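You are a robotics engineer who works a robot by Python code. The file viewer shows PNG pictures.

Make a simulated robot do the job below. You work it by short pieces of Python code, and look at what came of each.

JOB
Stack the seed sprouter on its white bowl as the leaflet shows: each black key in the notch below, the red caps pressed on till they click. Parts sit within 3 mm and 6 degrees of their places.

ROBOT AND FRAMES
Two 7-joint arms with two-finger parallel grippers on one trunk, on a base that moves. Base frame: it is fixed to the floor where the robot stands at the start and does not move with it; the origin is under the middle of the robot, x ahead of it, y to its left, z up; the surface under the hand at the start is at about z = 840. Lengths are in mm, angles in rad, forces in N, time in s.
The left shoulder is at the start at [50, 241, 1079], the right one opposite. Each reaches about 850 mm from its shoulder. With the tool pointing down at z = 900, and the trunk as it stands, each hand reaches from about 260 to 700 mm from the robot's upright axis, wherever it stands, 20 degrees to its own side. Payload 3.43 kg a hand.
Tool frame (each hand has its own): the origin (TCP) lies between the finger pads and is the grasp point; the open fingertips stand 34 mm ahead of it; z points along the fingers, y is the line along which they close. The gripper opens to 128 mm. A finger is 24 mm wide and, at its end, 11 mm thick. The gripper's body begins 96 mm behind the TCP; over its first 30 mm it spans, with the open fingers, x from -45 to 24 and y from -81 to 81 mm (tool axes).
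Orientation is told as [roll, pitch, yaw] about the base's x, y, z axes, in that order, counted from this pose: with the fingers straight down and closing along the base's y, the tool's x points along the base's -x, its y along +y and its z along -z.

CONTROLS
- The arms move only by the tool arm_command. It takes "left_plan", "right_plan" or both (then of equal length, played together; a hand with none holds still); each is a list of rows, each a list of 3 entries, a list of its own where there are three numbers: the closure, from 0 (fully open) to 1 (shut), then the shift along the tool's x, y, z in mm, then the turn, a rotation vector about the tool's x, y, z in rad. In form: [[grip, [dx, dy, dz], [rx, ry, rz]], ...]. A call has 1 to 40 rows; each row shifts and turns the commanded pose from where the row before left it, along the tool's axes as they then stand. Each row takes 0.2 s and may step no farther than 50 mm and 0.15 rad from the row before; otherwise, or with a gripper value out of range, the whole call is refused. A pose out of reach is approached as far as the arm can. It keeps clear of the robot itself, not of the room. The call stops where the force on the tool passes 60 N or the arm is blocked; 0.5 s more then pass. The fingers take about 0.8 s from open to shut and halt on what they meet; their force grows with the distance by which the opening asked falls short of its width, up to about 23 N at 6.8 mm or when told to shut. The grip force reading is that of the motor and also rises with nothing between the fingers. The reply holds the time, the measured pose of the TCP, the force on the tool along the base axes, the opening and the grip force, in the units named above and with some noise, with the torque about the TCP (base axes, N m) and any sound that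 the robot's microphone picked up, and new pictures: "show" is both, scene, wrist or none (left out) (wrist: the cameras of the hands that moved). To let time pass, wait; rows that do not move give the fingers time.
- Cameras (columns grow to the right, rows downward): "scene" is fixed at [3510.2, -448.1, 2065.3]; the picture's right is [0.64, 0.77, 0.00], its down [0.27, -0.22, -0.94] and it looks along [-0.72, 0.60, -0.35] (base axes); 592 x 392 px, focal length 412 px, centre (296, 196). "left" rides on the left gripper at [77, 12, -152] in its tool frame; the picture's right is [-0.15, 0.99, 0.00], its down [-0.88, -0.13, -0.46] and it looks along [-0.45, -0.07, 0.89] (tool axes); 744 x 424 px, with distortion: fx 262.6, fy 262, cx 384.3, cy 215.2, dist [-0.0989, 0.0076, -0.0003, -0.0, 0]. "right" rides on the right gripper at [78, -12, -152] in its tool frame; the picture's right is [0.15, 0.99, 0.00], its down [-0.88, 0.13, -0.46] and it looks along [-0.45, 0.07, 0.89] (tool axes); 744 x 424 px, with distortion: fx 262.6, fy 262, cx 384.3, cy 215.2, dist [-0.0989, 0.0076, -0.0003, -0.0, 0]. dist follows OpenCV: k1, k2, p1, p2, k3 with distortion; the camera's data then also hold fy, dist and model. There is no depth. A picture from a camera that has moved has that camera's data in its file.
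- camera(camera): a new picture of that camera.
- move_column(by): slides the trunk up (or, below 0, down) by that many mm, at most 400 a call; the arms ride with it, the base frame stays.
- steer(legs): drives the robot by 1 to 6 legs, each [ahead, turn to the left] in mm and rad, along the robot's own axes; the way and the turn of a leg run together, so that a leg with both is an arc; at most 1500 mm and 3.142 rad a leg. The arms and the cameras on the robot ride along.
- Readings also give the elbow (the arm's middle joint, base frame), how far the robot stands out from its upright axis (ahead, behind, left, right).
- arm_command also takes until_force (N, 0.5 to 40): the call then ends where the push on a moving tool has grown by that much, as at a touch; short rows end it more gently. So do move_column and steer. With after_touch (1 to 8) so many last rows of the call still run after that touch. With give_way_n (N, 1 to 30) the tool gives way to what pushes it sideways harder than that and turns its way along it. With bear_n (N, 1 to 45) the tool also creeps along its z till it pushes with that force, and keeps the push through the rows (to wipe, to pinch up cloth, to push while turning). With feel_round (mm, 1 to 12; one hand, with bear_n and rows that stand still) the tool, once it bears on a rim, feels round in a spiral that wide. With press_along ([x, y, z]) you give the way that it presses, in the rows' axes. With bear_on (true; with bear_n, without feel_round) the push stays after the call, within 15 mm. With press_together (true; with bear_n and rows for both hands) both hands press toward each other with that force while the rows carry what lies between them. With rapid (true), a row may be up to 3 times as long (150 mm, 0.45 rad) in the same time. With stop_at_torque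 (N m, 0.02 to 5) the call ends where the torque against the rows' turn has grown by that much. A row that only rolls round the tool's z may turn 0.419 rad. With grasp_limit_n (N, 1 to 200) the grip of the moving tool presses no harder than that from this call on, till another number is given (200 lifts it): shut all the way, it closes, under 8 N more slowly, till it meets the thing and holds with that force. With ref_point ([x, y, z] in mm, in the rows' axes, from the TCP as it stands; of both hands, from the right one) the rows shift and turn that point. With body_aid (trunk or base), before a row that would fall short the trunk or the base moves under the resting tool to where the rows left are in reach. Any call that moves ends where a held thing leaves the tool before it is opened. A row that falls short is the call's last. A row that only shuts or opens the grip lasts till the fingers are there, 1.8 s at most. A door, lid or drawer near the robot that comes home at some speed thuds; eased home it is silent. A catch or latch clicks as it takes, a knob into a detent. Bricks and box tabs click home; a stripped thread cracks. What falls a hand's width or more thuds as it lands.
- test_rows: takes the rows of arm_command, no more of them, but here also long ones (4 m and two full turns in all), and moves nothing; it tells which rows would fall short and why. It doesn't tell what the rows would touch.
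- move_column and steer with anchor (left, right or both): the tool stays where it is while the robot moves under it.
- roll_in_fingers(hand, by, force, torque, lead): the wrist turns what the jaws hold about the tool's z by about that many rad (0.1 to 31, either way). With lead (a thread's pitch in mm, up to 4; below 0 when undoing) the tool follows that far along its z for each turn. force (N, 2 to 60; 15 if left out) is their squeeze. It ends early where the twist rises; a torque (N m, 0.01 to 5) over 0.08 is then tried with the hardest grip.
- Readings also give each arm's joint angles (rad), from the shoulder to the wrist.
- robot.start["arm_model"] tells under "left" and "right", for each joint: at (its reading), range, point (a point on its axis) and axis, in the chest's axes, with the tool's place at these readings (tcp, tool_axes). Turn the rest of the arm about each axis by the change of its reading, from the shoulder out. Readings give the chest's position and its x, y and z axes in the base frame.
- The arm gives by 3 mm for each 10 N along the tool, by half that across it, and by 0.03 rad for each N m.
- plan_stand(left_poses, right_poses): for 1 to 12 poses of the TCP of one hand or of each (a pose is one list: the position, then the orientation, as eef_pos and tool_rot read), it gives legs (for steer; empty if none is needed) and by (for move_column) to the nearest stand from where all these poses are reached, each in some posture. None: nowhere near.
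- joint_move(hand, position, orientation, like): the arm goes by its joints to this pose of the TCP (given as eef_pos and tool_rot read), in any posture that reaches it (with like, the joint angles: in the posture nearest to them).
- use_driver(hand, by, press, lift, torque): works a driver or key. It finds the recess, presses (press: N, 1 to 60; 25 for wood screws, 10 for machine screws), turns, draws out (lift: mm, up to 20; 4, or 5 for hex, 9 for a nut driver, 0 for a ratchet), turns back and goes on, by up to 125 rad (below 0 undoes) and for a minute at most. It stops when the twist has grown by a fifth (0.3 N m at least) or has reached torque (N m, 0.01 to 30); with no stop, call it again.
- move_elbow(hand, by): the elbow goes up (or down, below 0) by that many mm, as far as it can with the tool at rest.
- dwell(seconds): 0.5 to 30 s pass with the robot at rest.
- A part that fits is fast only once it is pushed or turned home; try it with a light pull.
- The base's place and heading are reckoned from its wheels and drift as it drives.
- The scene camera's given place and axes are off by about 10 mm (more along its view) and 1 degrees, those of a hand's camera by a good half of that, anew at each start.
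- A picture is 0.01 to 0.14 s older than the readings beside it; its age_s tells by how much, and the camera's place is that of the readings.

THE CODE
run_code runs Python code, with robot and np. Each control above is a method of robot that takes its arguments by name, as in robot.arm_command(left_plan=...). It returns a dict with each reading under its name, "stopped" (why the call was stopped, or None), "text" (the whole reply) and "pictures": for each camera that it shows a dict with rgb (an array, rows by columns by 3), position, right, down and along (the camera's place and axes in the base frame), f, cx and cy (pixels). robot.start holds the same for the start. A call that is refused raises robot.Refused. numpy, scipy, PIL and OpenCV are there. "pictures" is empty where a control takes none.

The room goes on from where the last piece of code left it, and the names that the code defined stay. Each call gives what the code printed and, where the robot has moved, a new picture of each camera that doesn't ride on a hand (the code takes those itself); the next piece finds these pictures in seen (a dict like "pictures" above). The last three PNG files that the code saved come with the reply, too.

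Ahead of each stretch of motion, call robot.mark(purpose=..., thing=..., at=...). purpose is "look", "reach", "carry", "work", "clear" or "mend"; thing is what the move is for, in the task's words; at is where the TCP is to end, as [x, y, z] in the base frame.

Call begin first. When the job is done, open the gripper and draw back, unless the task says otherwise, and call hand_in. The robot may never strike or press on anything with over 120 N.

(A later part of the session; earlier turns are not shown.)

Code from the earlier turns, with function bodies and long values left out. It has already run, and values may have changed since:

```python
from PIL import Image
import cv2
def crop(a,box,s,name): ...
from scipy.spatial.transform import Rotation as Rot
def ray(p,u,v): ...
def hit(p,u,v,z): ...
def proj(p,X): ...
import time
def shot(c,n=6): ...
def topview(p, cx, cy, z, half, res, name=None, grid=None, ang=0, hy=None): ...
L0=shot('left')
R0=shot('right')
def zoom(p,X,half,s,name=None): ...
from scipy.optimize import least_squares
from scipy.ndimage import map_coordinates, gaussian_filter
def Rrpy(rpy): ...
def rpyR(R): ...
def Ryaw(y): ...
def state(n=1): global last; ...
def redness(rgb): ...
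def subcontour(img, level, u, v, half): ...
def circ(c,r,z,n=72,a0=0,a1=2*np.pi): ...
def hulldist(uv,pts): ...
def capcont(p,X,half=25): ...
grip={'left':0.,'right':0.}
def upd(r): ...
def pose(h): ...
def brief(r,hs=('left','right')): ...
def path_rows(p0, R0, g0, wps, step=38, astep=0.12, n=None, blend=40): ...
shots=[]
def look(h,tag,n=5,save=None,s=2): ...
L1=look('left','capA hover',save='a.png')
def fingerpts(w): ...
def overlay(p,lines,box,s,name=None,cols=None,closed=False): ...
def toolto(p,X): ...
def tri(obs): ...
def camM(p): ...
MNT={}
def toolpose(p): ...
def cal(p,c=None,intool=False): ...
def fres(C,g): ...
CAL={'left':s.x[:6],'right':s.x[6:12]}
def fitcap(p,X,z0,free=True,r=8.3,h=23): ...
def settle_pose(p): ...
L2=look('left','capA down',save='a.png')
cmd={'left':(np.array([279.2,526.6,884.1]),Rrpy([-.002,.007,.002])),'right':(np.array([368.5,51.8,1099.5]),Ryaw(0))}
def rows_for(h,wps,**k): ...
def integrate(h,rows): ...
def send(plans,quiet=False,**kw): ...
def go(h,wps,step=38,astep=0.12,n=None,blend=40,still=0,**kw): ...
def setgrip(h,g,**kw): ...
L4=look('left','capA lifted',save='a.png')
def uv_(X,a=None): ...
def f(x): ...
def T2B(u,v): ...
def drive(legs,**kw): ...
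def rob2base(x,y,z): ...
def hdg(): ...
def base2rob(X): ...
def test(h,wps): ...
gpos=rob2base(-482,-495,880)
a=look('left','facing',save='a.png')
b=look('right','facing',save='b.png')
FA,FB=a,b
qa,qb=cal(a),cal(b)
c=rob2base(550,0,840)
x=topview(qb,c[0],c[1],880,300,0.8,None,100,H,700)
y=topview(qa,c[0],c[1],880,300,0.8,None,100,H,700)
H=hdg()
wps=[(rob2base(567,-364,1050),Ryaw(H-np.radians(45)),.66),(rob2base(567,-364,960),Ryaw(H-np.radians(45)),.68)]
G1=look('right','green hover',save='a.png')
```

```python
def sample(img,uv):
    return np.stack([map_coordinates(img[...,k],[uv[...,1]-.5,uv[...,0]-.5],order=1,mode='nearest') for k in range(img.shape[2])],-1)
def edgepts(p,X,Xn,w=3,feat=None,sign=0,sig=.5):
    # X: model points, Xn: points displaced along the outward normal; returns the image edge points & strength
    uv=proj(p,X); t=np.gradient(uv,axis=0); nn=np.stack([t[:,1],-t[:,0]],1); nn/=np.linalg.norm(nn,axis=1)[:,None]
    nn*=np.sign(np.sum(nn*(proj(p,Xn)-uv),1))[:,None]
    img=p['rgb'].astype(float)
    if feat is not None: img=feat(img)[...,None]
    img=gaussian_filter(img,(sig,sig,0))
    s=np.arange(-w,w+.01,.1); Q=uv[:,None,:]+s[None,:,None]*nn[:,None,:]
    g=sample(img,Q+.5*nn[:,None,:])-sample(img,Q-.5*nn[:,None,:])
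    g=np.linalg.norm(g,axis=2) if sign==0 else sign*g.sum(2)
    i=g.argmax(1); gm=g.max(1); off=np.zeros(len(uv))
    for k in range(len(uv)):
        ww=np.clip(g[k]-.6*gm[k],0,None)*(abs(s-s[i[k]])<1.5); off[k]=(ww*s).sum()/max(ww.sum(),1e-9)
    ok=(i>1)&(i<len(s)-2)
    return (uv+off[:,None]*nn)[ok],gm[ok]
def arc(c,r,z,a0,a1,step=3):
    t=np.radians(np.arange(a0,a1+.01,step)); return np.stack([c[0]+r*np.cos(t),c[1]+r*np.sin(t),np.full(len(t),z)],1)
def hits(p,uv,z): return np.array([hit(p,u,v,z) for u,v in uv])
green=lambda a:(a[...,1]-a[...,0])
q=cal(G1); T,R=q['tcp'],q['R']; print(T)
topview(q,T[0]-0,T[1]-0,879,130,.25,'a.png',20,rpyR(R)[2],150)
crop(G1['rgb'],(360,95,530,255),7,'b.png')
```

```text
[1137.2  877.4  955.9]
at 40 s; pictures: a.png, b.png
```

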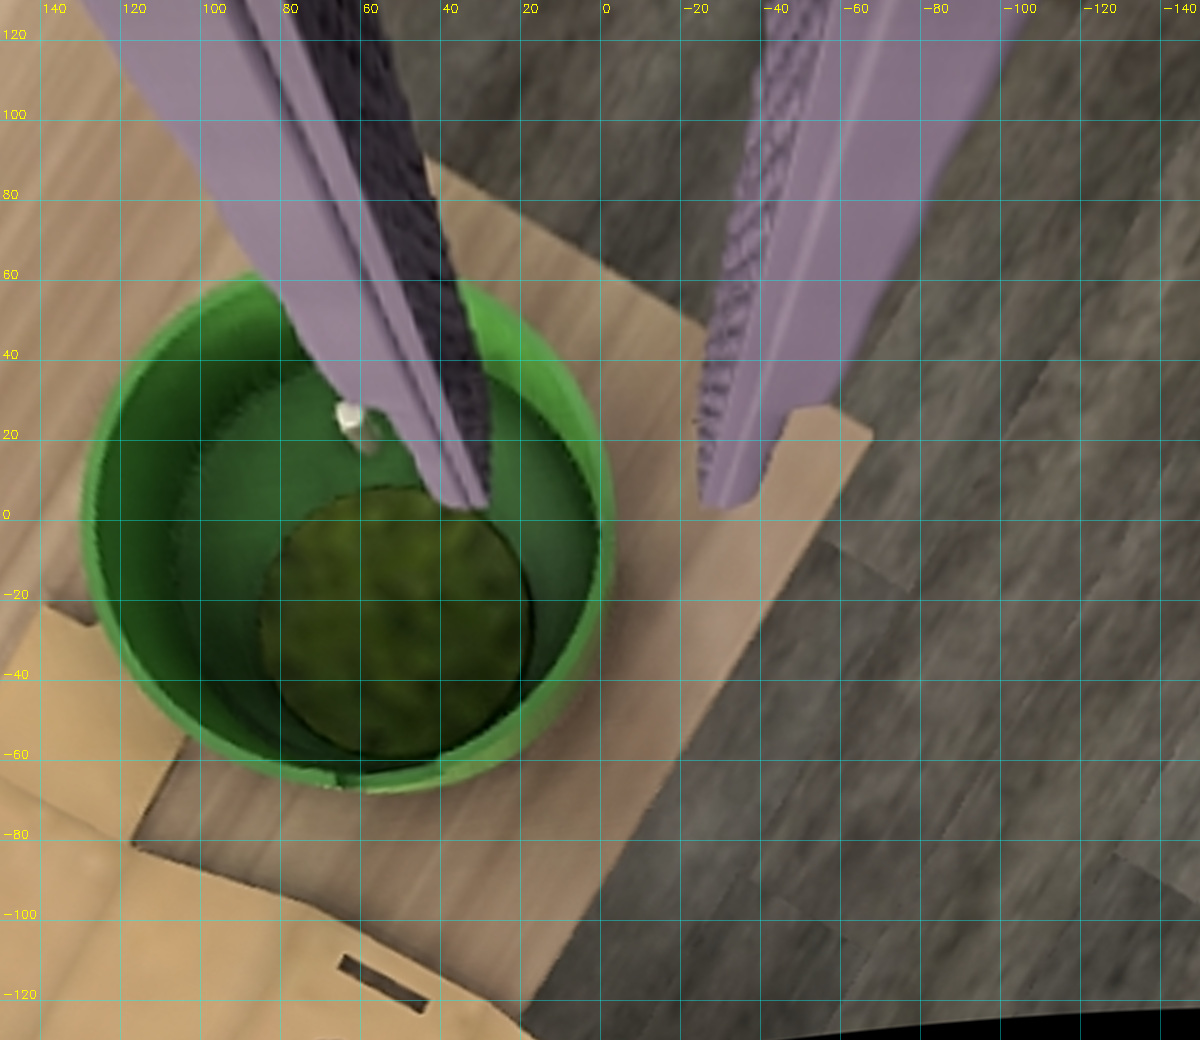

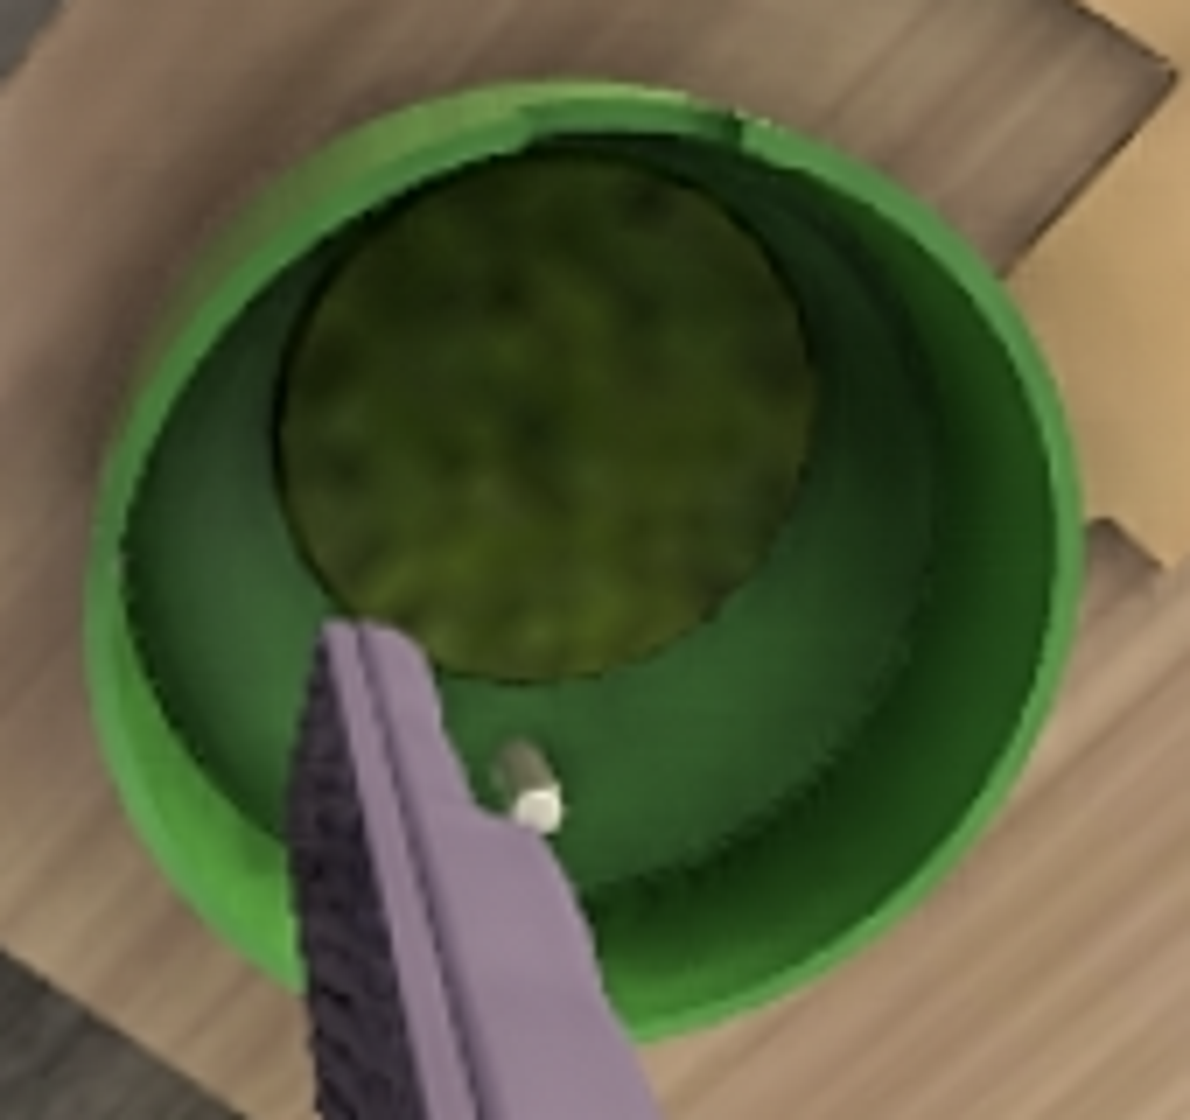

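```python
def rel(h,d,g=None,dyaw=0,dR=None):
    p,R=cmd[h]; Q=Rot.from_euler('z',dyaw).as_matrix()@R
    if dR is not None: Q=Rot.from_rotvec(dR).as_matrix()@Q
    return (p+np.array(d,float),Q,grip[h] if g is None else g)
yl=R[:,1]
r=go('right',[rel('right',np.array([0,0,-63.])-1.2*yl,.82)],step=25)
G2=look('right','green down')
q=cal(G2); T=q['tcp']; print(T,rpyR(q['R'])*1000)
topview(q,T[0],T[1],879,110,.25,'a.png',20,rpyR(q['R'])[2],150);
```

```text
t 41.5 stopped None base [1779.2, 674.4, -2.878] out [631.0, 280.0, 530.0, 511.0] chest [1779.8, 674.6, 1077.7]
right eef_pos=[1135.9, 879.2, 895.6] tool_rot=[0.007, -0.005, 2.617] wrist_force=[-0.1, -0.2, -0.2] wrist_torque=[-0.01, 0.02, -0.02] width=23.1 grip_force=0.1 elbow=[1394.2, 1033.9, 1133.3] joint angles=[1.84, 0.778, -1.876, 1.145, -1.351, 1.541, -2.019]
  > right joints allow a turn about the tool's z of: [5.061, -0.873]
[1136.1  877.4  895. ] [   4.8   -4.5 2617.1]
at 41 s; pictures: scene, a.png
```

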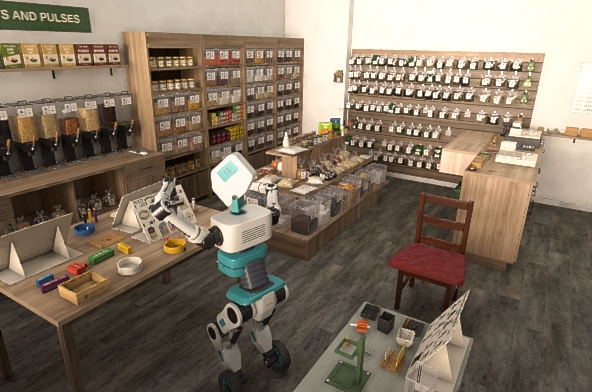

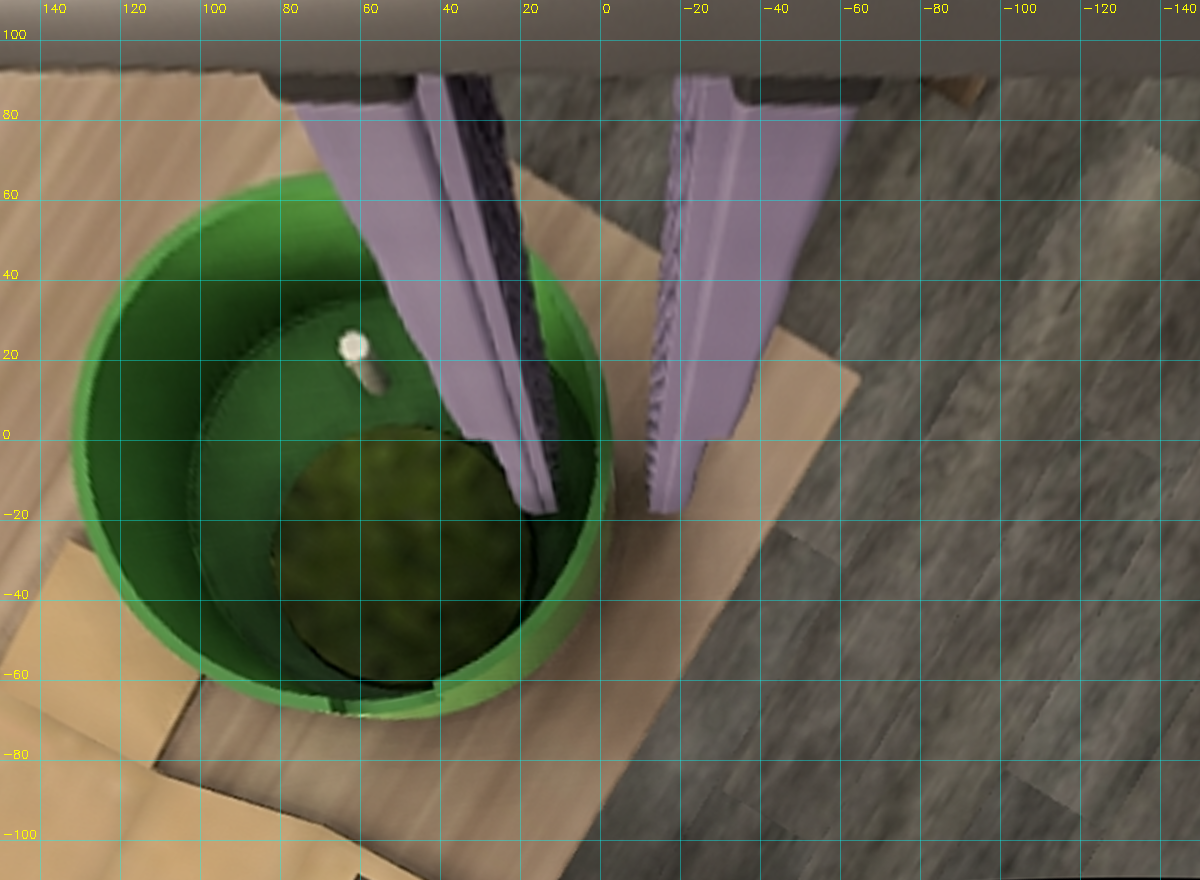

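```python
r=setgrip('right',1.0)
G3=look('right','green gripped')
robot.mark(purpose='carry',thing='green tray',at=rob2base(500,505,945).tolist())
r=go('right',[rel('right',[0,0,70])],step=25)
G4=look('right','green lifted')
Image.fromarray(np.hstack([np.array(Image.fromarray(g['rgb']).crop((340,70,580,290)).resize((960,880),Image.BICUBIC)) for g in (G3,G4)])).save('a.png')
```

```text
t 42.0 stopped None base [1779.2, 674.4, -2.878] out [631.0, 280.0, 530.0, 511.0] chest [1779.8, 674.5, 1077.7]
right eef_pos=[1135.9, 879.2, 895.5] tool_rot=[0.005, -0.005, 2.617] wrist_force=[0.5, 0.1, -0.5] wrist_torque=[0.02, -0.06, -0.03] width=4.1 grip_force=23.6 elbow=[1394.2, 1033.9, 1133.3] joint angles=[1.84, 0.778, -1.876, 1.145, -1.351, 1.543, -2.019]
  > right joints allow a turn about the tool's z of: [5.061, -0.873]
t 43.6 stopped None base [1779.2, 674.4, -2.878] out [630.0, 280.0, 530.0, 502.0] chest [1779.7, 674.6, 1077.7]
right eef_pos=[1137.5, 879.4, 965.2] tool_rot=[0.005, -0.005, 2.617] wrist_force=[0.4, -0.1, -1.2] wrist_torque=[0.06, -0.03, 0.01] width=4.0 grip_force=23.0 elbow=[1401.7, 1023.0, 1160.2] joint angles=[1.941, 0.744, -1.833, 1.072, -1.332, 1.689, -2.044]
  > right joints allow a turn about the tool's z of: [5.061, -0.873]
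at 44 s; pictures: scene, a.png
```

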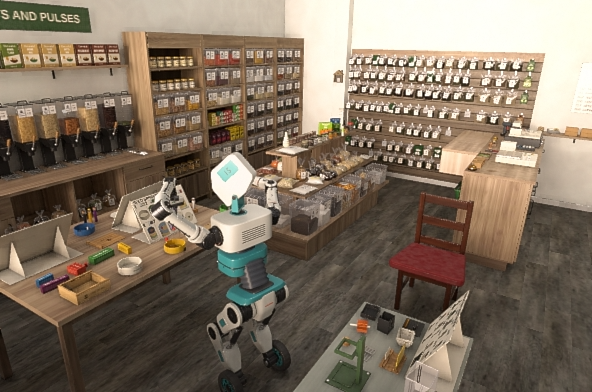

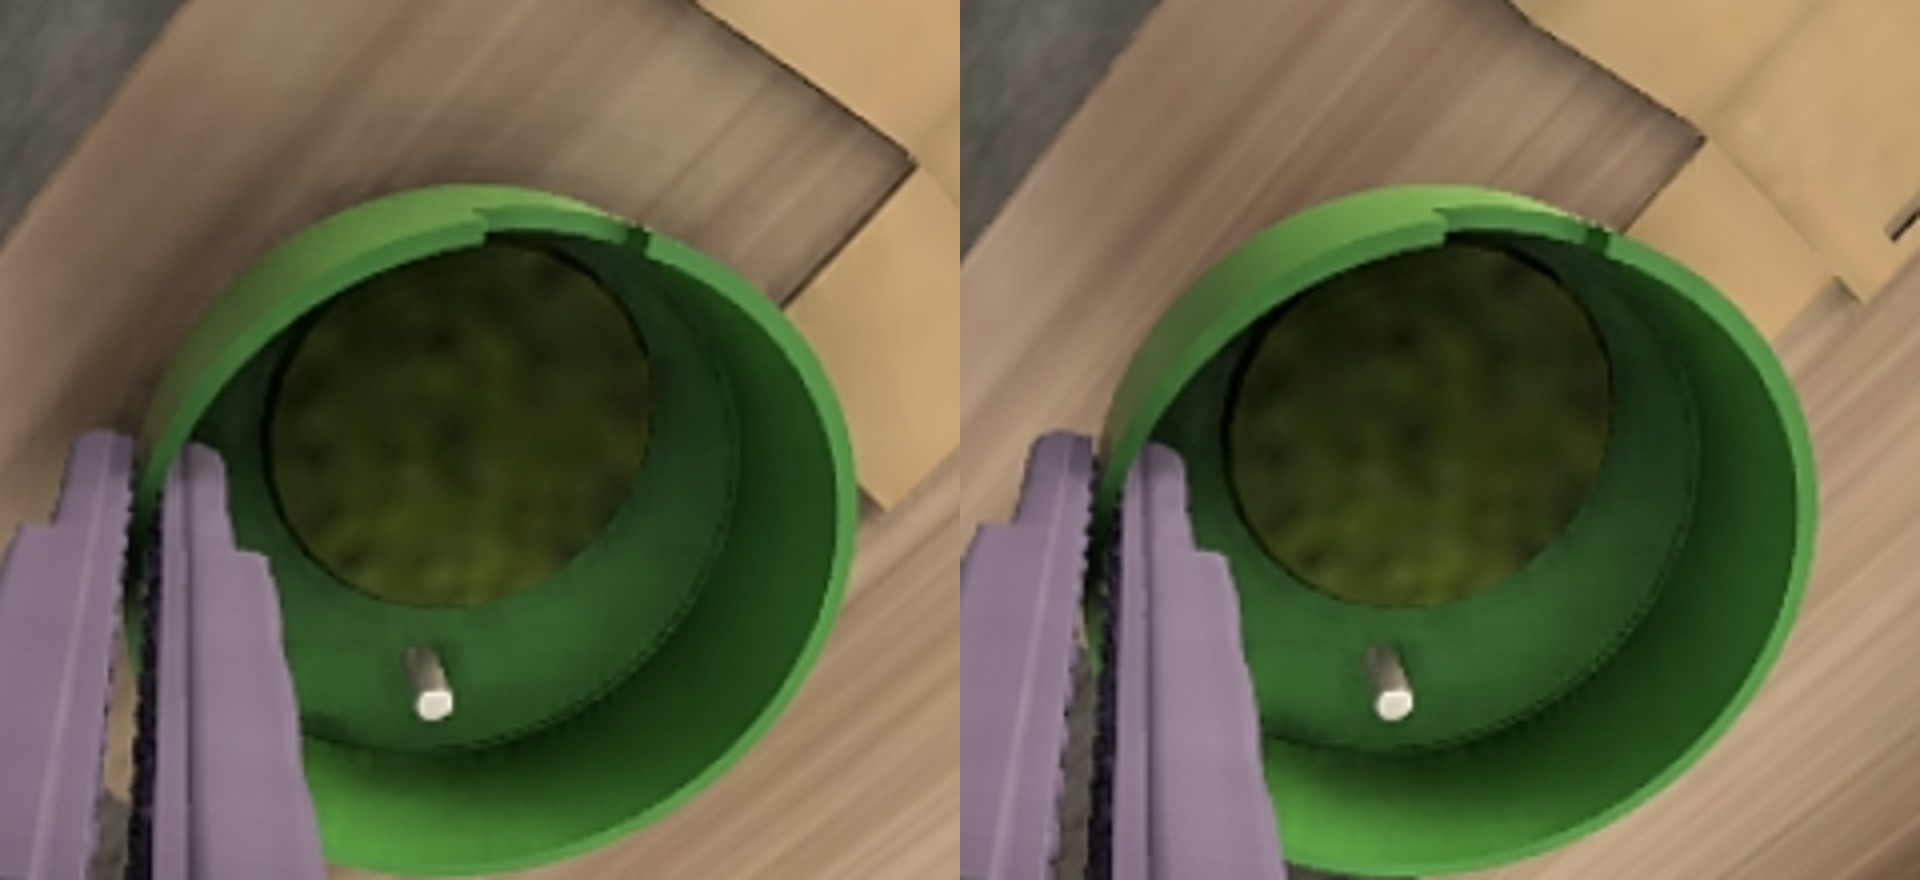

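```python
H=hdg()
r=go('right',[(rob2base(465,-190,980),Ryaw(H-np.radians(10)),1)])
G5=look('right','green drawn in',save='c.png'); FA2=look('left','facing2')
r=drive([[0,0.79],[190,0]])
A1=look('left','stand',save='a.png');B1=look('right','stand',save='b.png')
```

```text
t 45.6 stopped None base [1779.2, 674.4, -2.878] out [512.0, 280.0, 530.0, 489.0] chest [1780.0, 675.2, 1076.3]
right eef_pos=[1281.2, 734.5, 979.5] tool_rot=[-0.001, -0.006, -3.055] wrist_force=[-0.8, 0.2, -0.7] wrist_torque=[0.06, -0.01, 0.0] width=4.0 grip_force=22.8 elbow=[1402.4, 1011.8, 1180.9] joint angles=[2.021, 0.686, -1.749, 1.669, -1.222, 1.648, -2.0]
  > right joints allow a turn about the tool's z of: [5.236, -1.047]
t 49.6 stopped None base [1684.1, 518.4, -2.119] out [512.0, 280.0, 530.0, 489.0] chest [1682.1, 515.9, 1078.7]
left eef_pos=[1752.8, 99.9, 1104.7] tool_rot=[0.001, 0.0, -2.116] wrist_force=[-0.6, -0.1, 1.0] wrist_torque=[0.0, 0.02, 0.0] width=16.1 grip_force=22.9 elbow=[2026.0, 206.9, 1302.4] joint angles=[-0.073, 2.342, 0.621, 1.937, 2.463, -1.656, 0.691]
right eef_pos=[1280.0, 215.8, 978.1] tool_rot=[0.0, -0.004, -2.286] wrist_force=[-0.5, 0.6, -0.7] wrist_torque=[0.04, 0.04, 0.02] width=4.0 grip_force=23.4 elbow=[1173.5, 500.3, 1180.2] joint angles=[2.019, 0.688, -1.747, 1.667, -1.22, 1.651, -2.011]
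table frame [1759.7  -91.9] -141.50975678822144
at 50 s; pictures: scene, c.png, a.png, b.png
```

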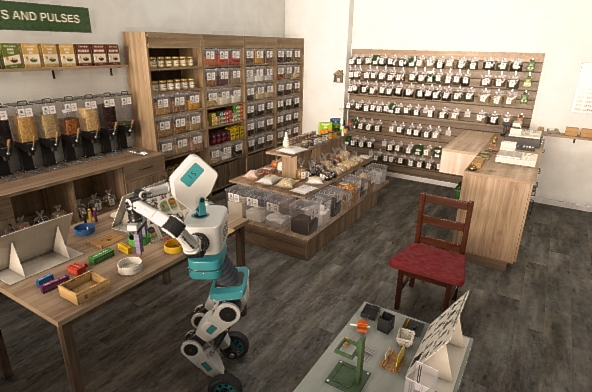

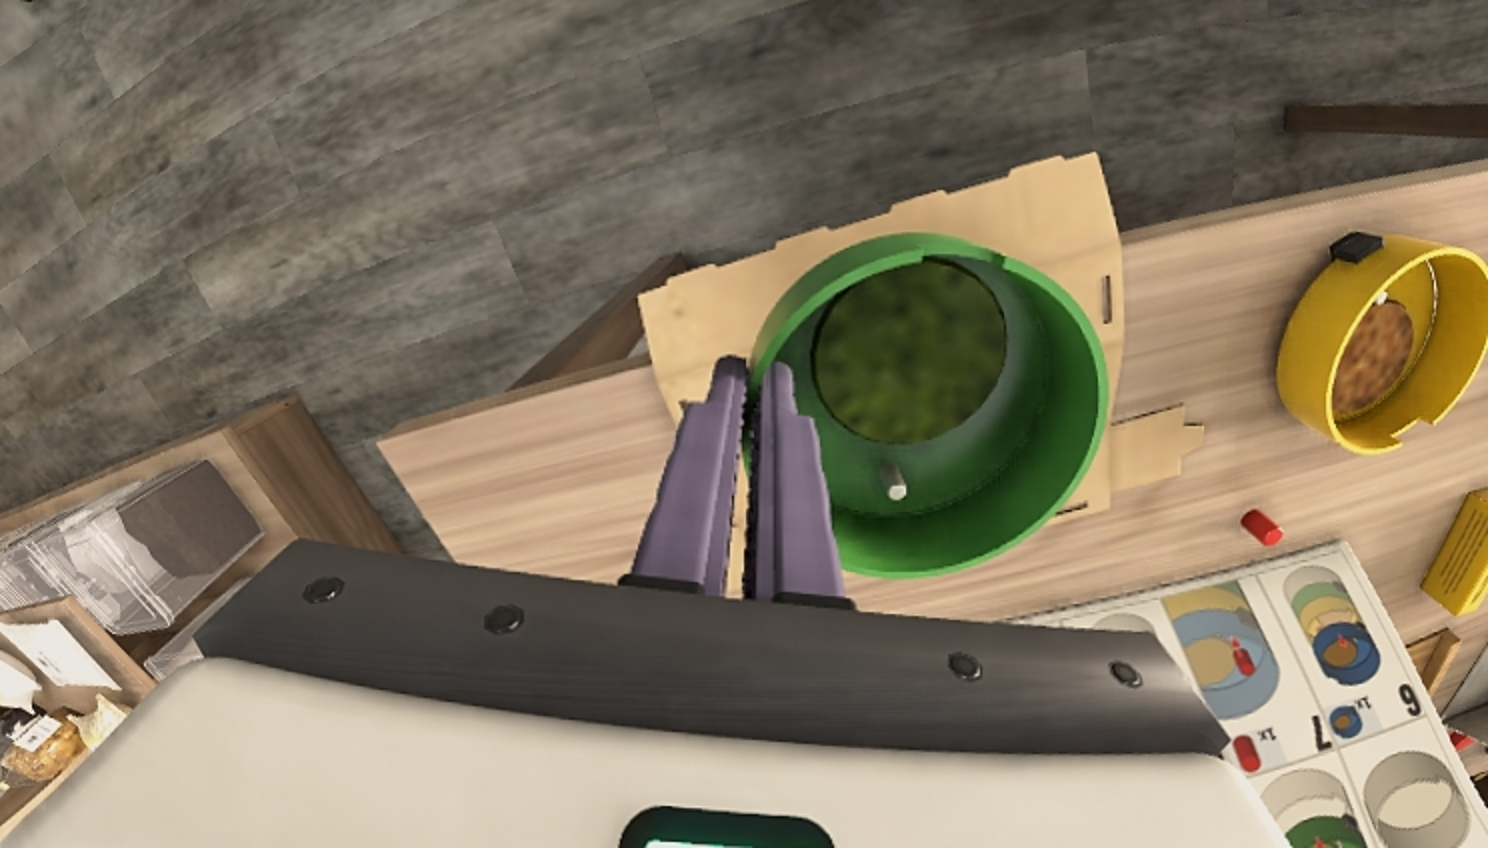

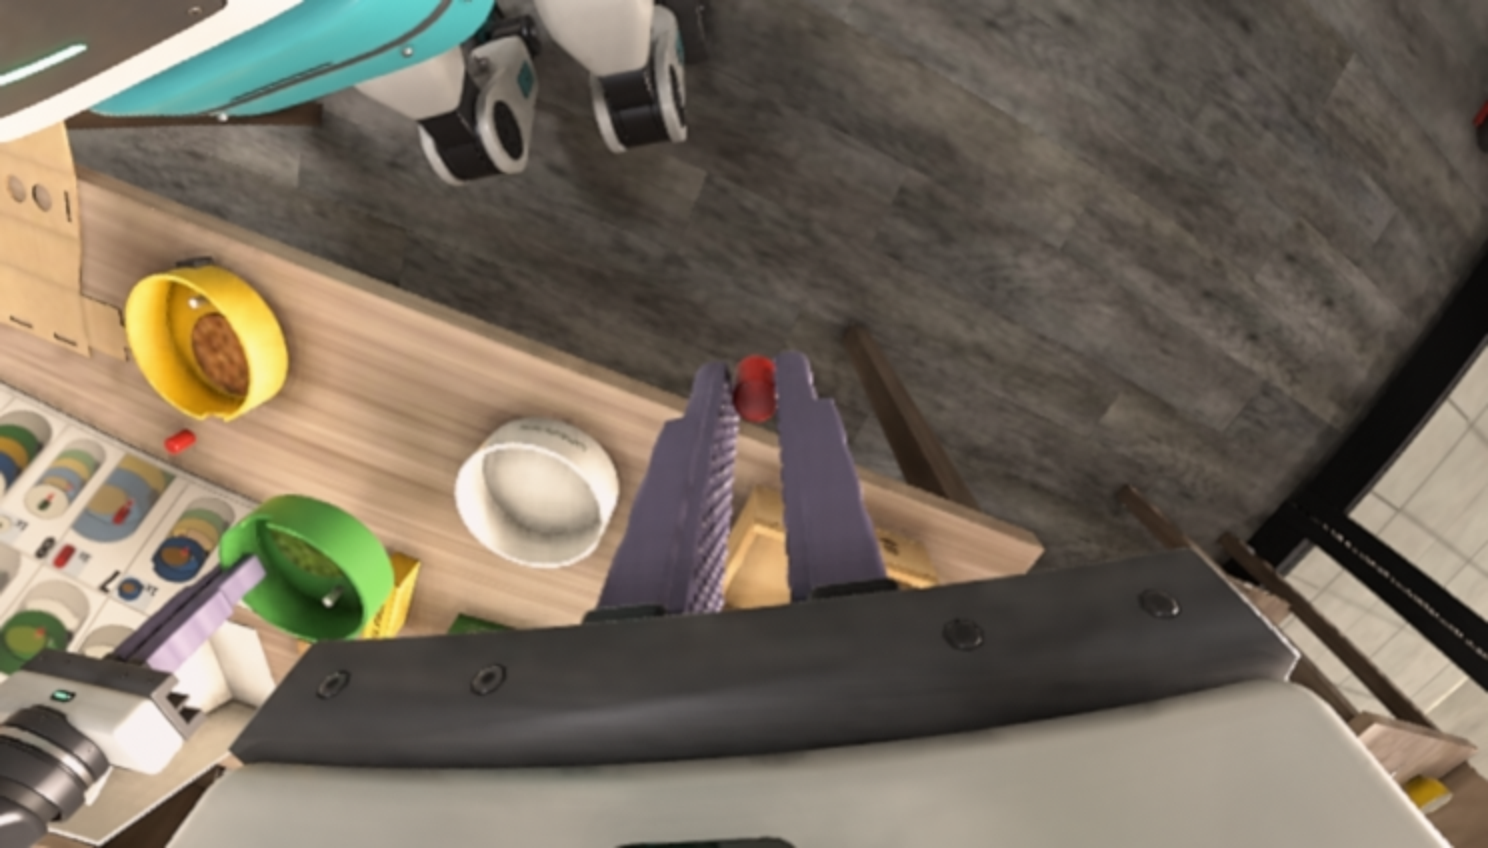

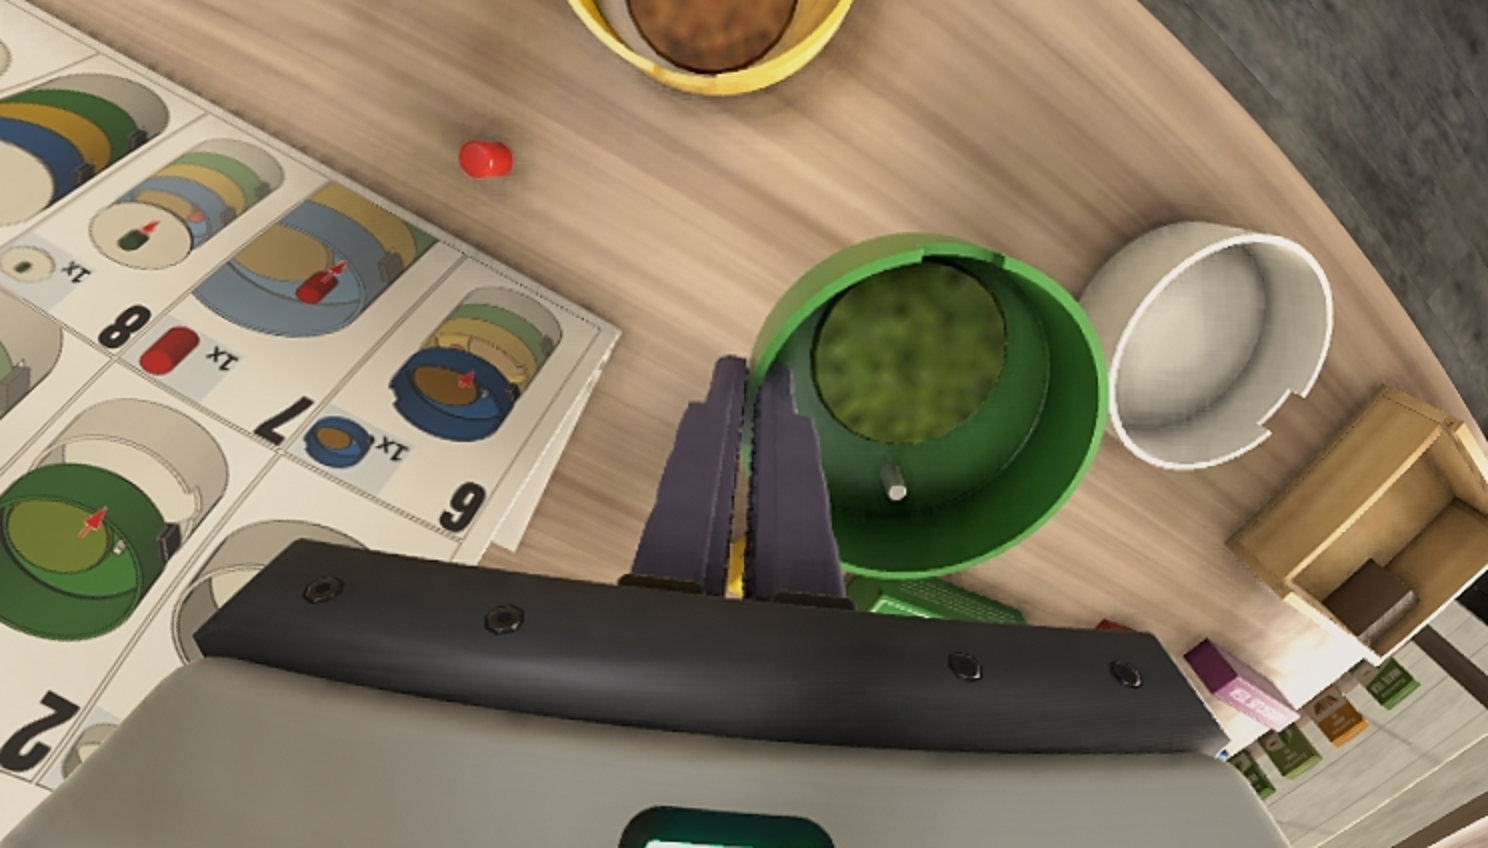

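```python
np.set_printoptions(precision=2,suppress=True,linewidth=160)
def rays(p,uv):
    uv=np.atleast_2d(uv); xd=(uv[:,0]-p['cx'])/p['f']; yd=(uv[:,1]-p['cy'])/p['fy']; k1,k2,p1,p2,k3=p['dist']; x,y=xd.copy(),yd.copy()
    for i in range(40):
        r2=x*x+y*y; k=1+k1*r2+k2*r2*r2
        x=(xd-(2*p1*x*y+p2*(r2+2*x*x)))/k; y=(yd-(p1*(r2+2*y*y)+2*p2*x*y))/k
    return np.stack([x,y,np.ones(len(x))],1)
def hitn(p,n,z):
    d=n@camM(p).T; return p['position']+d*((z-p['position'][2])/d[:,2])[:,None]
def hits(p,uv,z): return hitn(p,rays(p,uv),z)
def gray(a):
    g=np.log(a.astype(np.float32).mean(2)+8); return gaussian_filter(g,.7)-gaussian_filter(g,6)
def matchpair(p1,p2,z,res,half,ps=14,sr=9):
    q1,q2=cal(p1),cal(p2); c=(q1['position']+q2['position'])/2
    A=topview(q1,c[0],c[1],z,half,res);B=topview(q2,c[0],c[1],z,half,res)
    va=A.sum(2)>0;vb=B.sum(2)>0;ga,gb=gray(A),gray(B);n=len(A);out=[]
    for i in range(ps+sr,n-ps-sr,ps+4):
        for j in range(ps+sr,n-ps-sr,ps+4):
            if not(va[i-ps-sr:i+ps+sr,j-ps-sr:j+ps+sr].all() and vb[i-ps-sr:i+ps+sr,j-ps-sr:j+ps+sr].all()): continue
            ca=A[i-ps:i+ps+1,j-ps:j+ps+1].reshape(-1,3).astype(float); m=ca.mean(0)
            if z==0 and not(35<m.mean()<150 and 1.0<m[0]/m[2]<1.4 and ca.std(0).max()<22): continue
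            if z>0 and not(m.mean()>90 and 1.2<m[0]/m[2]<2.0 and ca.std(0).max()<25): continue
            t=ga[i-ps:i+ps+1,j-ps:j+ps+1]; s=cv2.matchTemplate(gb[i-ps-sr:i+ps+sr+1,j-ps-sr:j+ps+sr+1],t,cv2.TM_CCOEFF_NORMED)
            k,l=np.unravel_index(s.argmax(),s.shape)
            if s[k,l]<.85 or k in(0,2*sr) or l in(0,2*sr): continue
            g=np.array([s[k+1,l]-s[k-1,l],s[k,l+1]-s[k,l-1]])/2
            hxy=(s[k+1,l+1]+s[k-1,l-1]-s[k+1,l-1]-s[k-1,l+1])/4
            Hs=-np.array([[s[k+1,l]+s[k-1,l]-2*s[k,l],hxy],[hxy,s[k,l+1]+s[k,l-1]-2*s[k,l]]])
            w,V=np.linalg.eigh(Hs)
            if w[0]<=0.002: continue
            d=np.linalg.solve(Hs,g)
            if abs(d).max()>1: continue
            X1=np.array([c[0]+half-(i+.5)*res,c[1]+half-(j+.5)*res,z]); X2=X1-np.r_[(np.array([k,l])-sr+d)*res,0]
            W=(V*np.sqrt(np.minimum(w,.15)/.15))@V.T/res
            out.append((proj(q1,X1)[0],proj(q2,X2)[0],W))
    if len(out)<4: return None
    return dict(a=p1,b=p2,z=z,n1=rays(p1,np.array([o[0] for o in out])),n2=rays(p2,np.array([o[1] for o in out])),W=np.array([o[2] for o in out]))
import itertools
groups=[[L0,R0,L1,L2,L4],[s for s in shots if s['tag']=='gap'],[s for s in shots if s['tag']=='farside'],[FA,FB,G1,G2,G4,G5],[A1,B1]]
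M=[]
def addmatches(prs):
    for p1,p2 in prs:
        for z,res,half in((0,5,1600),(840,1.5,650)):
            m=matchpair(p1,p2,z,res,half)
            if m: M.append(m); print(p1['hand'][0],p1['tag'],'|',p2['hand'][0],p2['tag'],z,len(m['W']))
t0=time.time()
for g in groups: addmatches(itertools.combinations(g,2))
print(time.time()-t0)
crop(B1['rgb'],(0,20,320,330),5,'a.png')
```

```text
l start | r start 0 66
l start | r start 840 88
l start | l capA hover 0 110
l start | l capA hover 840 42
l start | l capA down 0 93
l start | l capA down 840 32
l start | l capA lifted 0 80
l start | l capA lifted 840 108
r start | l capA hover 0 62
r start | l capA hover 840 30
r start | l capA down 0 47
r start | l capA down 840 18
r start | l capA lifted 0 67
r start | l capA lifted 840 108
l capA hover | l capA down 0 99
l capA hover | l capA down 840 39
l capA hover | l capA lifted 0 69
l capA hover | l capA lifted 840 42
l capA down | l capA lifted 0 66
l capA down | l capA lifted 840 33
l gap | r gap 0 253
l farside | r farside 0 190
l farside | r farside 840 6
l facing | r facing 0 95
l facing | r facing 840 62
l facing | r green hover 0 71
l facing | r green down 0 81
l facing | r green lifted 0 85
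l facing | r green drawn in 0 80
l facing | r green drawn in 840 5
r facing | r green hover 0 72
r facing | r green hover 840 10
r facing | r green down 0 72
r facing | r green down 840 7
r facing | r green lifted 0 83
r facing | r green lifted 840 10
r facing | r green drawn in 0 122
r facing | r green drawn in 840 30
r green hover | r green down 0 143
r green hover | r green down 840 77
r green hover | r green lifted 0 193
r green hover | r green lifted 840 122
r green hover | r green drawn in 0 86
r green down | r green lifted 0 147
r green down | r green lifted 840 52
r green down | r green drawn in 0 86
r green lifted | r green drawn in 0 102
l stand | r stand 0 14
l stand | r stand 840 21
40.298259258270264
at 50 s; pictures: a.png
```

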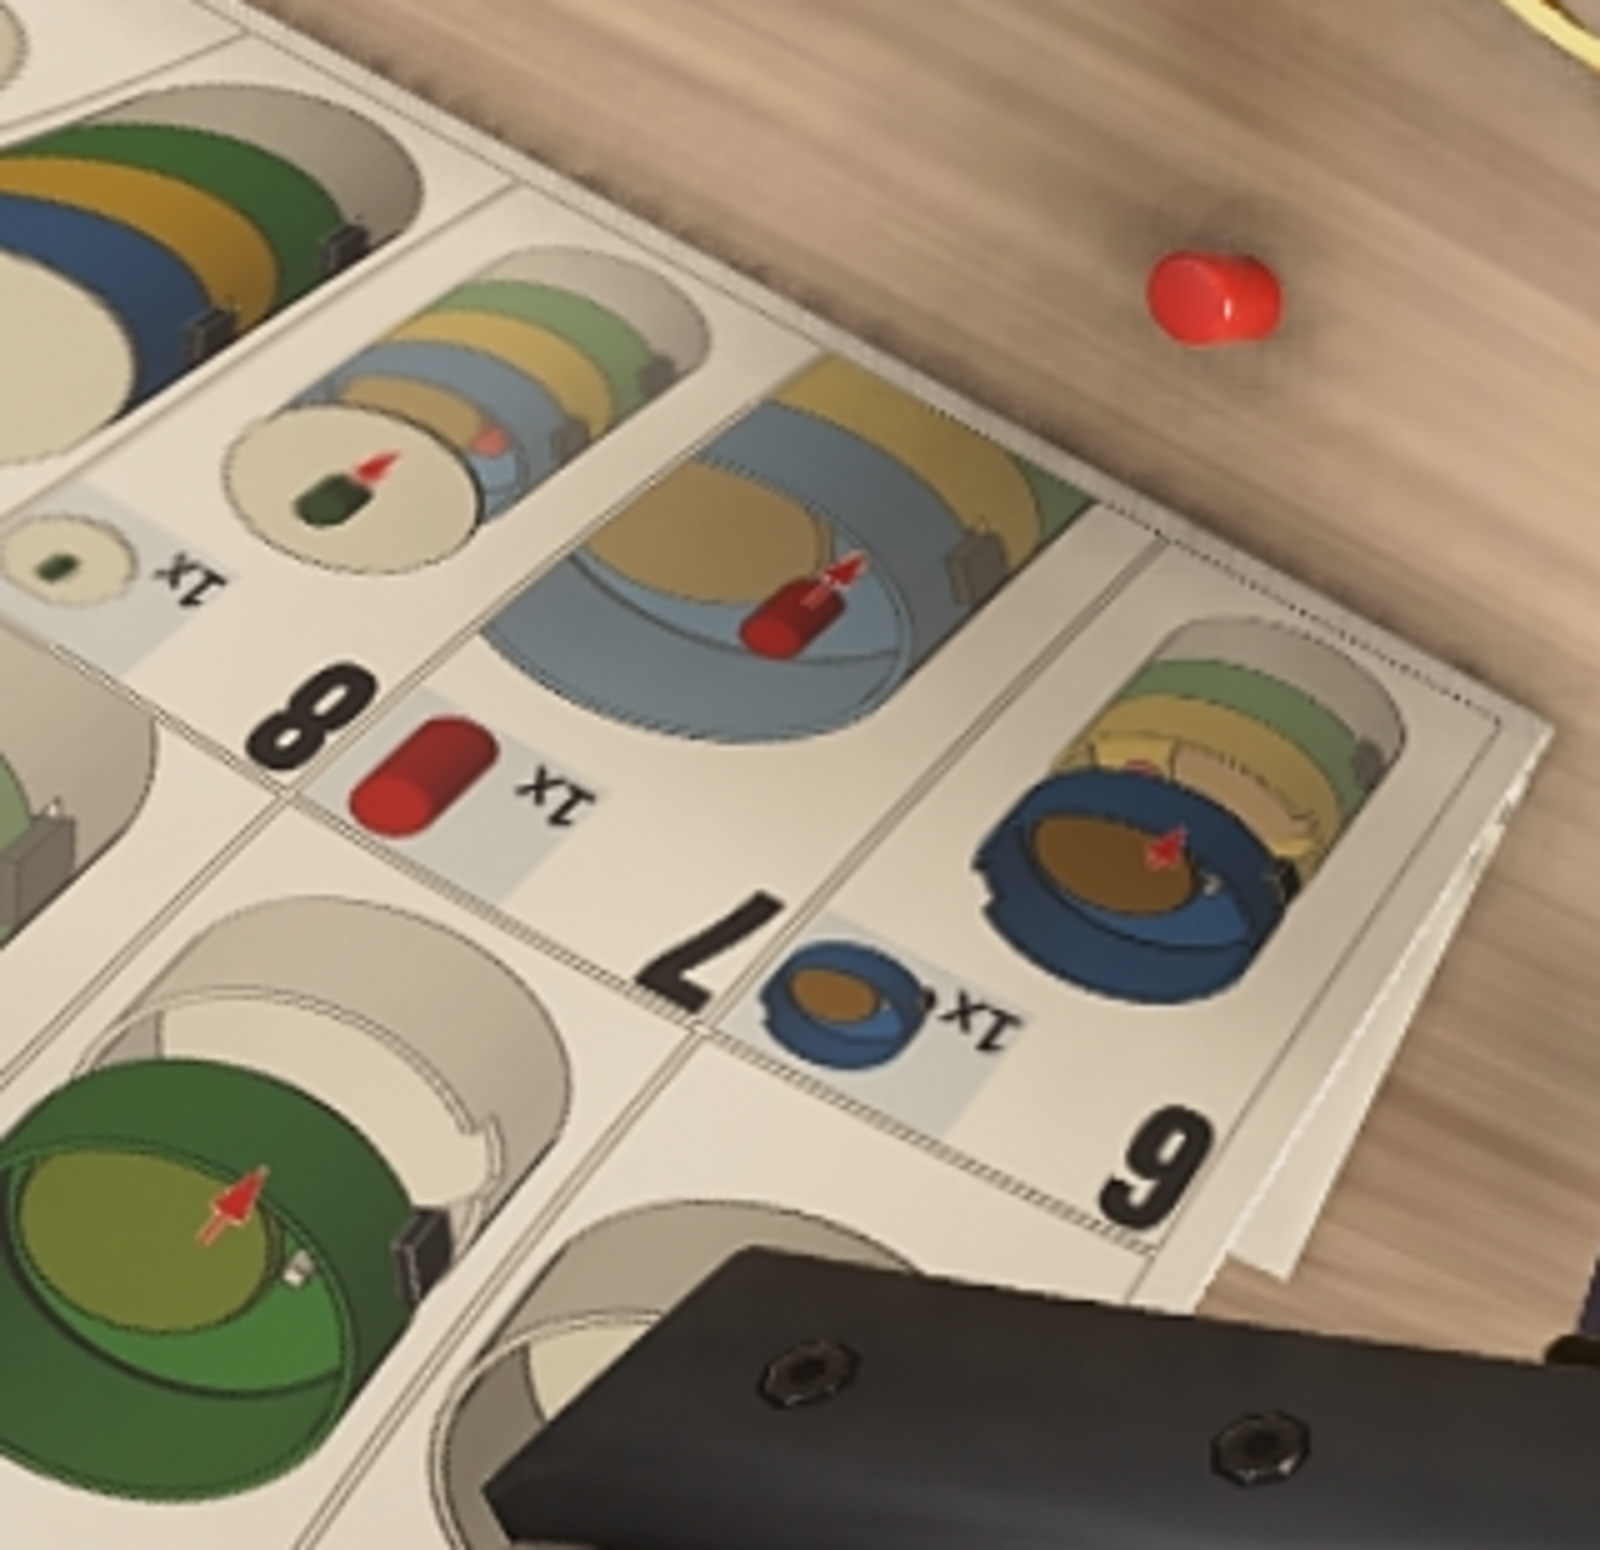

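```python
def runBA(sp=0.5,sr=1.0,free_shots=True,verbose=True):
    global CAL,ZT
    used=[]
    for m in M:
        for k in 'ab':
            if not any(m[k] is u for u in used): used.append(m[k])
    idx=lambda p:[i for i,u in enumerate(used) if u is p][0]
    ids=[(idx(m['a']),idx(m['b'])) for m in M]; base=[toolpose(u) for u in used]
    ns=len(used) if free_shots else 0
    def cams(x):
        out=[]
        for i,u in enumerate(used):
            c=x[:6] if u['hand']=='left' else x[6:12]; t,Mm=MNT[u['hand']]; T,R=base[i]
            if free_shots:
                d=x[14+6*i:20+6*i]; T=T+d[:3]; R=Rot.from_rotvec(d[3:]/1000).as_matrix()@R
            out.append((T+R@(t+c[:3]),R@Rot.from_rotvec(c[3:]/1000).as_matrix()@Mm))
        return out
    def mres(x):
        C=cams(x); o=[]
        for m,(i,j) in zip(M,ids):
            z=0 if m['z']==0 else 840+x[13]; X=[]
            for (pp,RR),n in((C[i],m['n1']),(C[j],m['n2'])):
                d=n@RR.T; X.append((pp+d*((z-pp[2])/d[:,2])[:,None])[:,:2])
            o.append(np.einsum('nij,nj->ni',m['W'],X[0]-X[1]).ravel())
        return o
    def f(x):
        e=np.concatenate(mres(x))/.25; e=np.sign(e)*np.sqrt(np.log1p(e*e))
        return np.r_[e,fres({'left':x[:6],'right':x[6:12]},x[12])/.3,x[:3]/4,x[3:6]/7,x[6:9]/4,x[9:12]/7,x[13]/5,(x[14:].reshape(-1,6)/np.array([sp]*3+[sr]*3)).ravel()]
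    s=least_squares(f,np.r_[CAL['left'],CAL['right'],3,0,np.zeros(6*ns)],max_nfev=40)
    x=s.x; sd=np.sqrt(np.diag(np.linalg.inv(s.jac.T@s.jac)))
    print('left',x[:6],'+-',sd[:6]);print('right',x[6:12],'+-',sd[6:12]);print('gap',x[12],'table',840+x[13],sd[13],'median res',np.median(abs(np.concatenate(mres(x)))),'finger res',np.std(fres({'left':x[:6],'right':x[6:12]},x[12])))
    if free_shots and verbose:
        for i,u in enumerate(used): print(u['hand'][0],u['tag'],x[14+6*i:20+6*i])
    return x
x0=runBA(free_shots=False); x1=runBA()
```

```text
left [ -3.37   1.58   6.06 -12.29  -8.54  -1.36] +- [0.16 0.09 0.32 0.12 0.12 0.17]
right [-0.68  7.43  2.32 -0.1  -1.72  9.44] +- [0.15 0.11 0.28 0.12 0.13 0.17]
gap 2.0818695418916198 table 840.3933775967903 0.3026441451060347 median res 0.32199588330950124 finger res 0.6610908970443946
left [ -3.3    1.3    4.92 -12.1   -4.77  -6.48] +- [0.25 0.14 0.5  0.47 0.67 0.7 ]
right [-1.82  7.27  1.95  1.29  2.76  3.58] +- [0.24 0.16 0.45 0.49 0.6  0.68]
gap 2.3862140029720247 table 841.285401821242 0.4143421692043442 median res 0.054504671877856785 finger res 0.42040853094755565
l start [-0.15  0.16  0.    0.14 -0.87 -1.24]
r start [ 0.5   0.19  1.94  0.99 -0.85 -0.67]
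l capA hover [-0.68 -0.47 -0.38 -2.09  2.76  1.32]
l capA down [ 0.27  0.02  0.32  0.4  -0.55  0.18]
l capA lifted [ 0.06  0.11 -0.33  2.27 -0.85 -1.28]
l gap [ 0.21 -0.47 -0.74 -0.52  0.62  0.6 ]
r gap [-0.21  0.47  0.84  1.51 -0.37 -0.69]
l farside [-0.6  -0.74  0.32 -1.38  0.08  1.27]
r farside [ 0.6   0.74 -0.05  1.02 -0.09 -1.1 ]
l facing [ 0.33 -0.51 -0.74 -0.13 -0.3  -1.09]
r facing [ 0.36  0.01 -0.92 -0.34 -0.54 -1.  ]
r green hover [-0.49 -0.65 -0.01  2.98 -1.54  0.55]
r green down [ 0.12  1.09 -0.21 -0.45 -0.99 -0.19]
r green lifted [ 0.24  0.99 -0.57 -0.01  0.67  1.75]
r green drawn in [-0.56 -0.92 -0.44 -0.99 -0.35  0.14]
l stand [-0.46 -0.01  0.39 -0.33 -0.22 -0.19]
r stand [0.46 0.01 0.34 0.34 0.66 0.42]
at 50 s; pictures: none, as the robot has not moved
```

```python
def applyBA(x):
    global CAL,ZT
    CAL={'left':x[:6].copy(),'right':x[6:12].copy()}; ZT=840+x[13]
    used=[]
    for m in M:
        for k in 'ab':
            if not any(m[k] is u for u in used): used.append(m[k])
    for i,u in enumerate(used): u['fix']=x[14+6*i:20+6*i].copy()
def cal(p,c=None,intool=False):
    c=CAL[p['hand']] if c is None else c
    t,Mm=MNT[p['hand']]; T,R=toolpose(p)
    if 'fix' in p: T=T+p['fix'][:3]; R=Rot.from_rotvec(p['fix'][3:]/1000).as_matrix()@R
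    if intool: T,R=np.zeros(3),np.eye(3)
    q=dict(p); q['position']=T+R@(t+c[:3]); C=R@Rot.from_rotvec(c[3:]/1000).as_matrix()@Mm
    q['right'],q['down'],q['along']=C.T; q['tcp'],q['R']=T,R
    return q
x1=runBA(.7,1.8); applyBA(x1)
H=hdg(); c=rob2base(473,52,890)
x=topview(cal(B1),c[0],c[1],890,110,.25,None,20,H,110); y=topview(cal(A1),c[0],c[1],890,110,.25,None,20,H,110)
Image.fromarray(np.hstack([x,y])).save('a.png')
crop(B1['rgb'],(530,100,680,245),8,'b.png')
```

```text
left [ -3.18   1.4    4.58 -11.77  -4.7   -6.51] +- [0.29 0.19 0.55 0.72 0.93 0.93]
right [-1.77  7.3   1.8   1.75  2.92  3.25] +- [0.27 0.2  0.5  0.71 0.83 0.89]
gap 2.535429665774974 table 841.3415079312945 0.444129471435162 median res 0.053909948879674416 finger res 0.40223029546621936
l start [-0.12  0.23  0.09  0.16 -0.9  -1.53]
r start [ 0.41  0.05  2.35  1.17 -1.   -1.28]
l capA hover [-0.65 -0.41 -0.42 -2.04  2.71  1.03]
l capA down [ 0.3   0.05  0.26  0.45 -0.62 -0.12]
l capA lifted [ 0.05  0.08 -0.2   2.31 -0.91 -1.59]
l gap [ 0.28 -0.52 -0.87 -0.21  0.58  0.73]
r gap [-0.28  0.52  0.97  1.95 -0.52 -0.89]
l farside [-0.71 -0.81  0.21 -1.48 -0.09  1.49]
r farside [ 0.71  0.81  0.13  0.79 -0.3  -1.24]
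l facing [ 0.34 -0.5  -1.04 -0.05 -0.87 -0.96]
r facing [ 0.39 -0.04 -0.99 -0.39 -1.06 -1.15]
r green hover [-0.54 -0.64 -0.22  3.21 -1.79  0.49]
r green down [ 0.16  1.2  -0.32 -0.32 -1.19 -0.24]
r green lifted [ 0.2   1.01 -0.78  0.21  0.42  1.71]
r green drawn in [-0.56 -1.04 -0.53 -0.94 -0.85  0.03]
l stand [-0.49  0.03  0.25 -0.35 -0.61 -0.15]
r stand [ 0.49 -0.03  0.54 -0.08  0.52  0.41]
at 50 s; pictures: a.png, b.png
```

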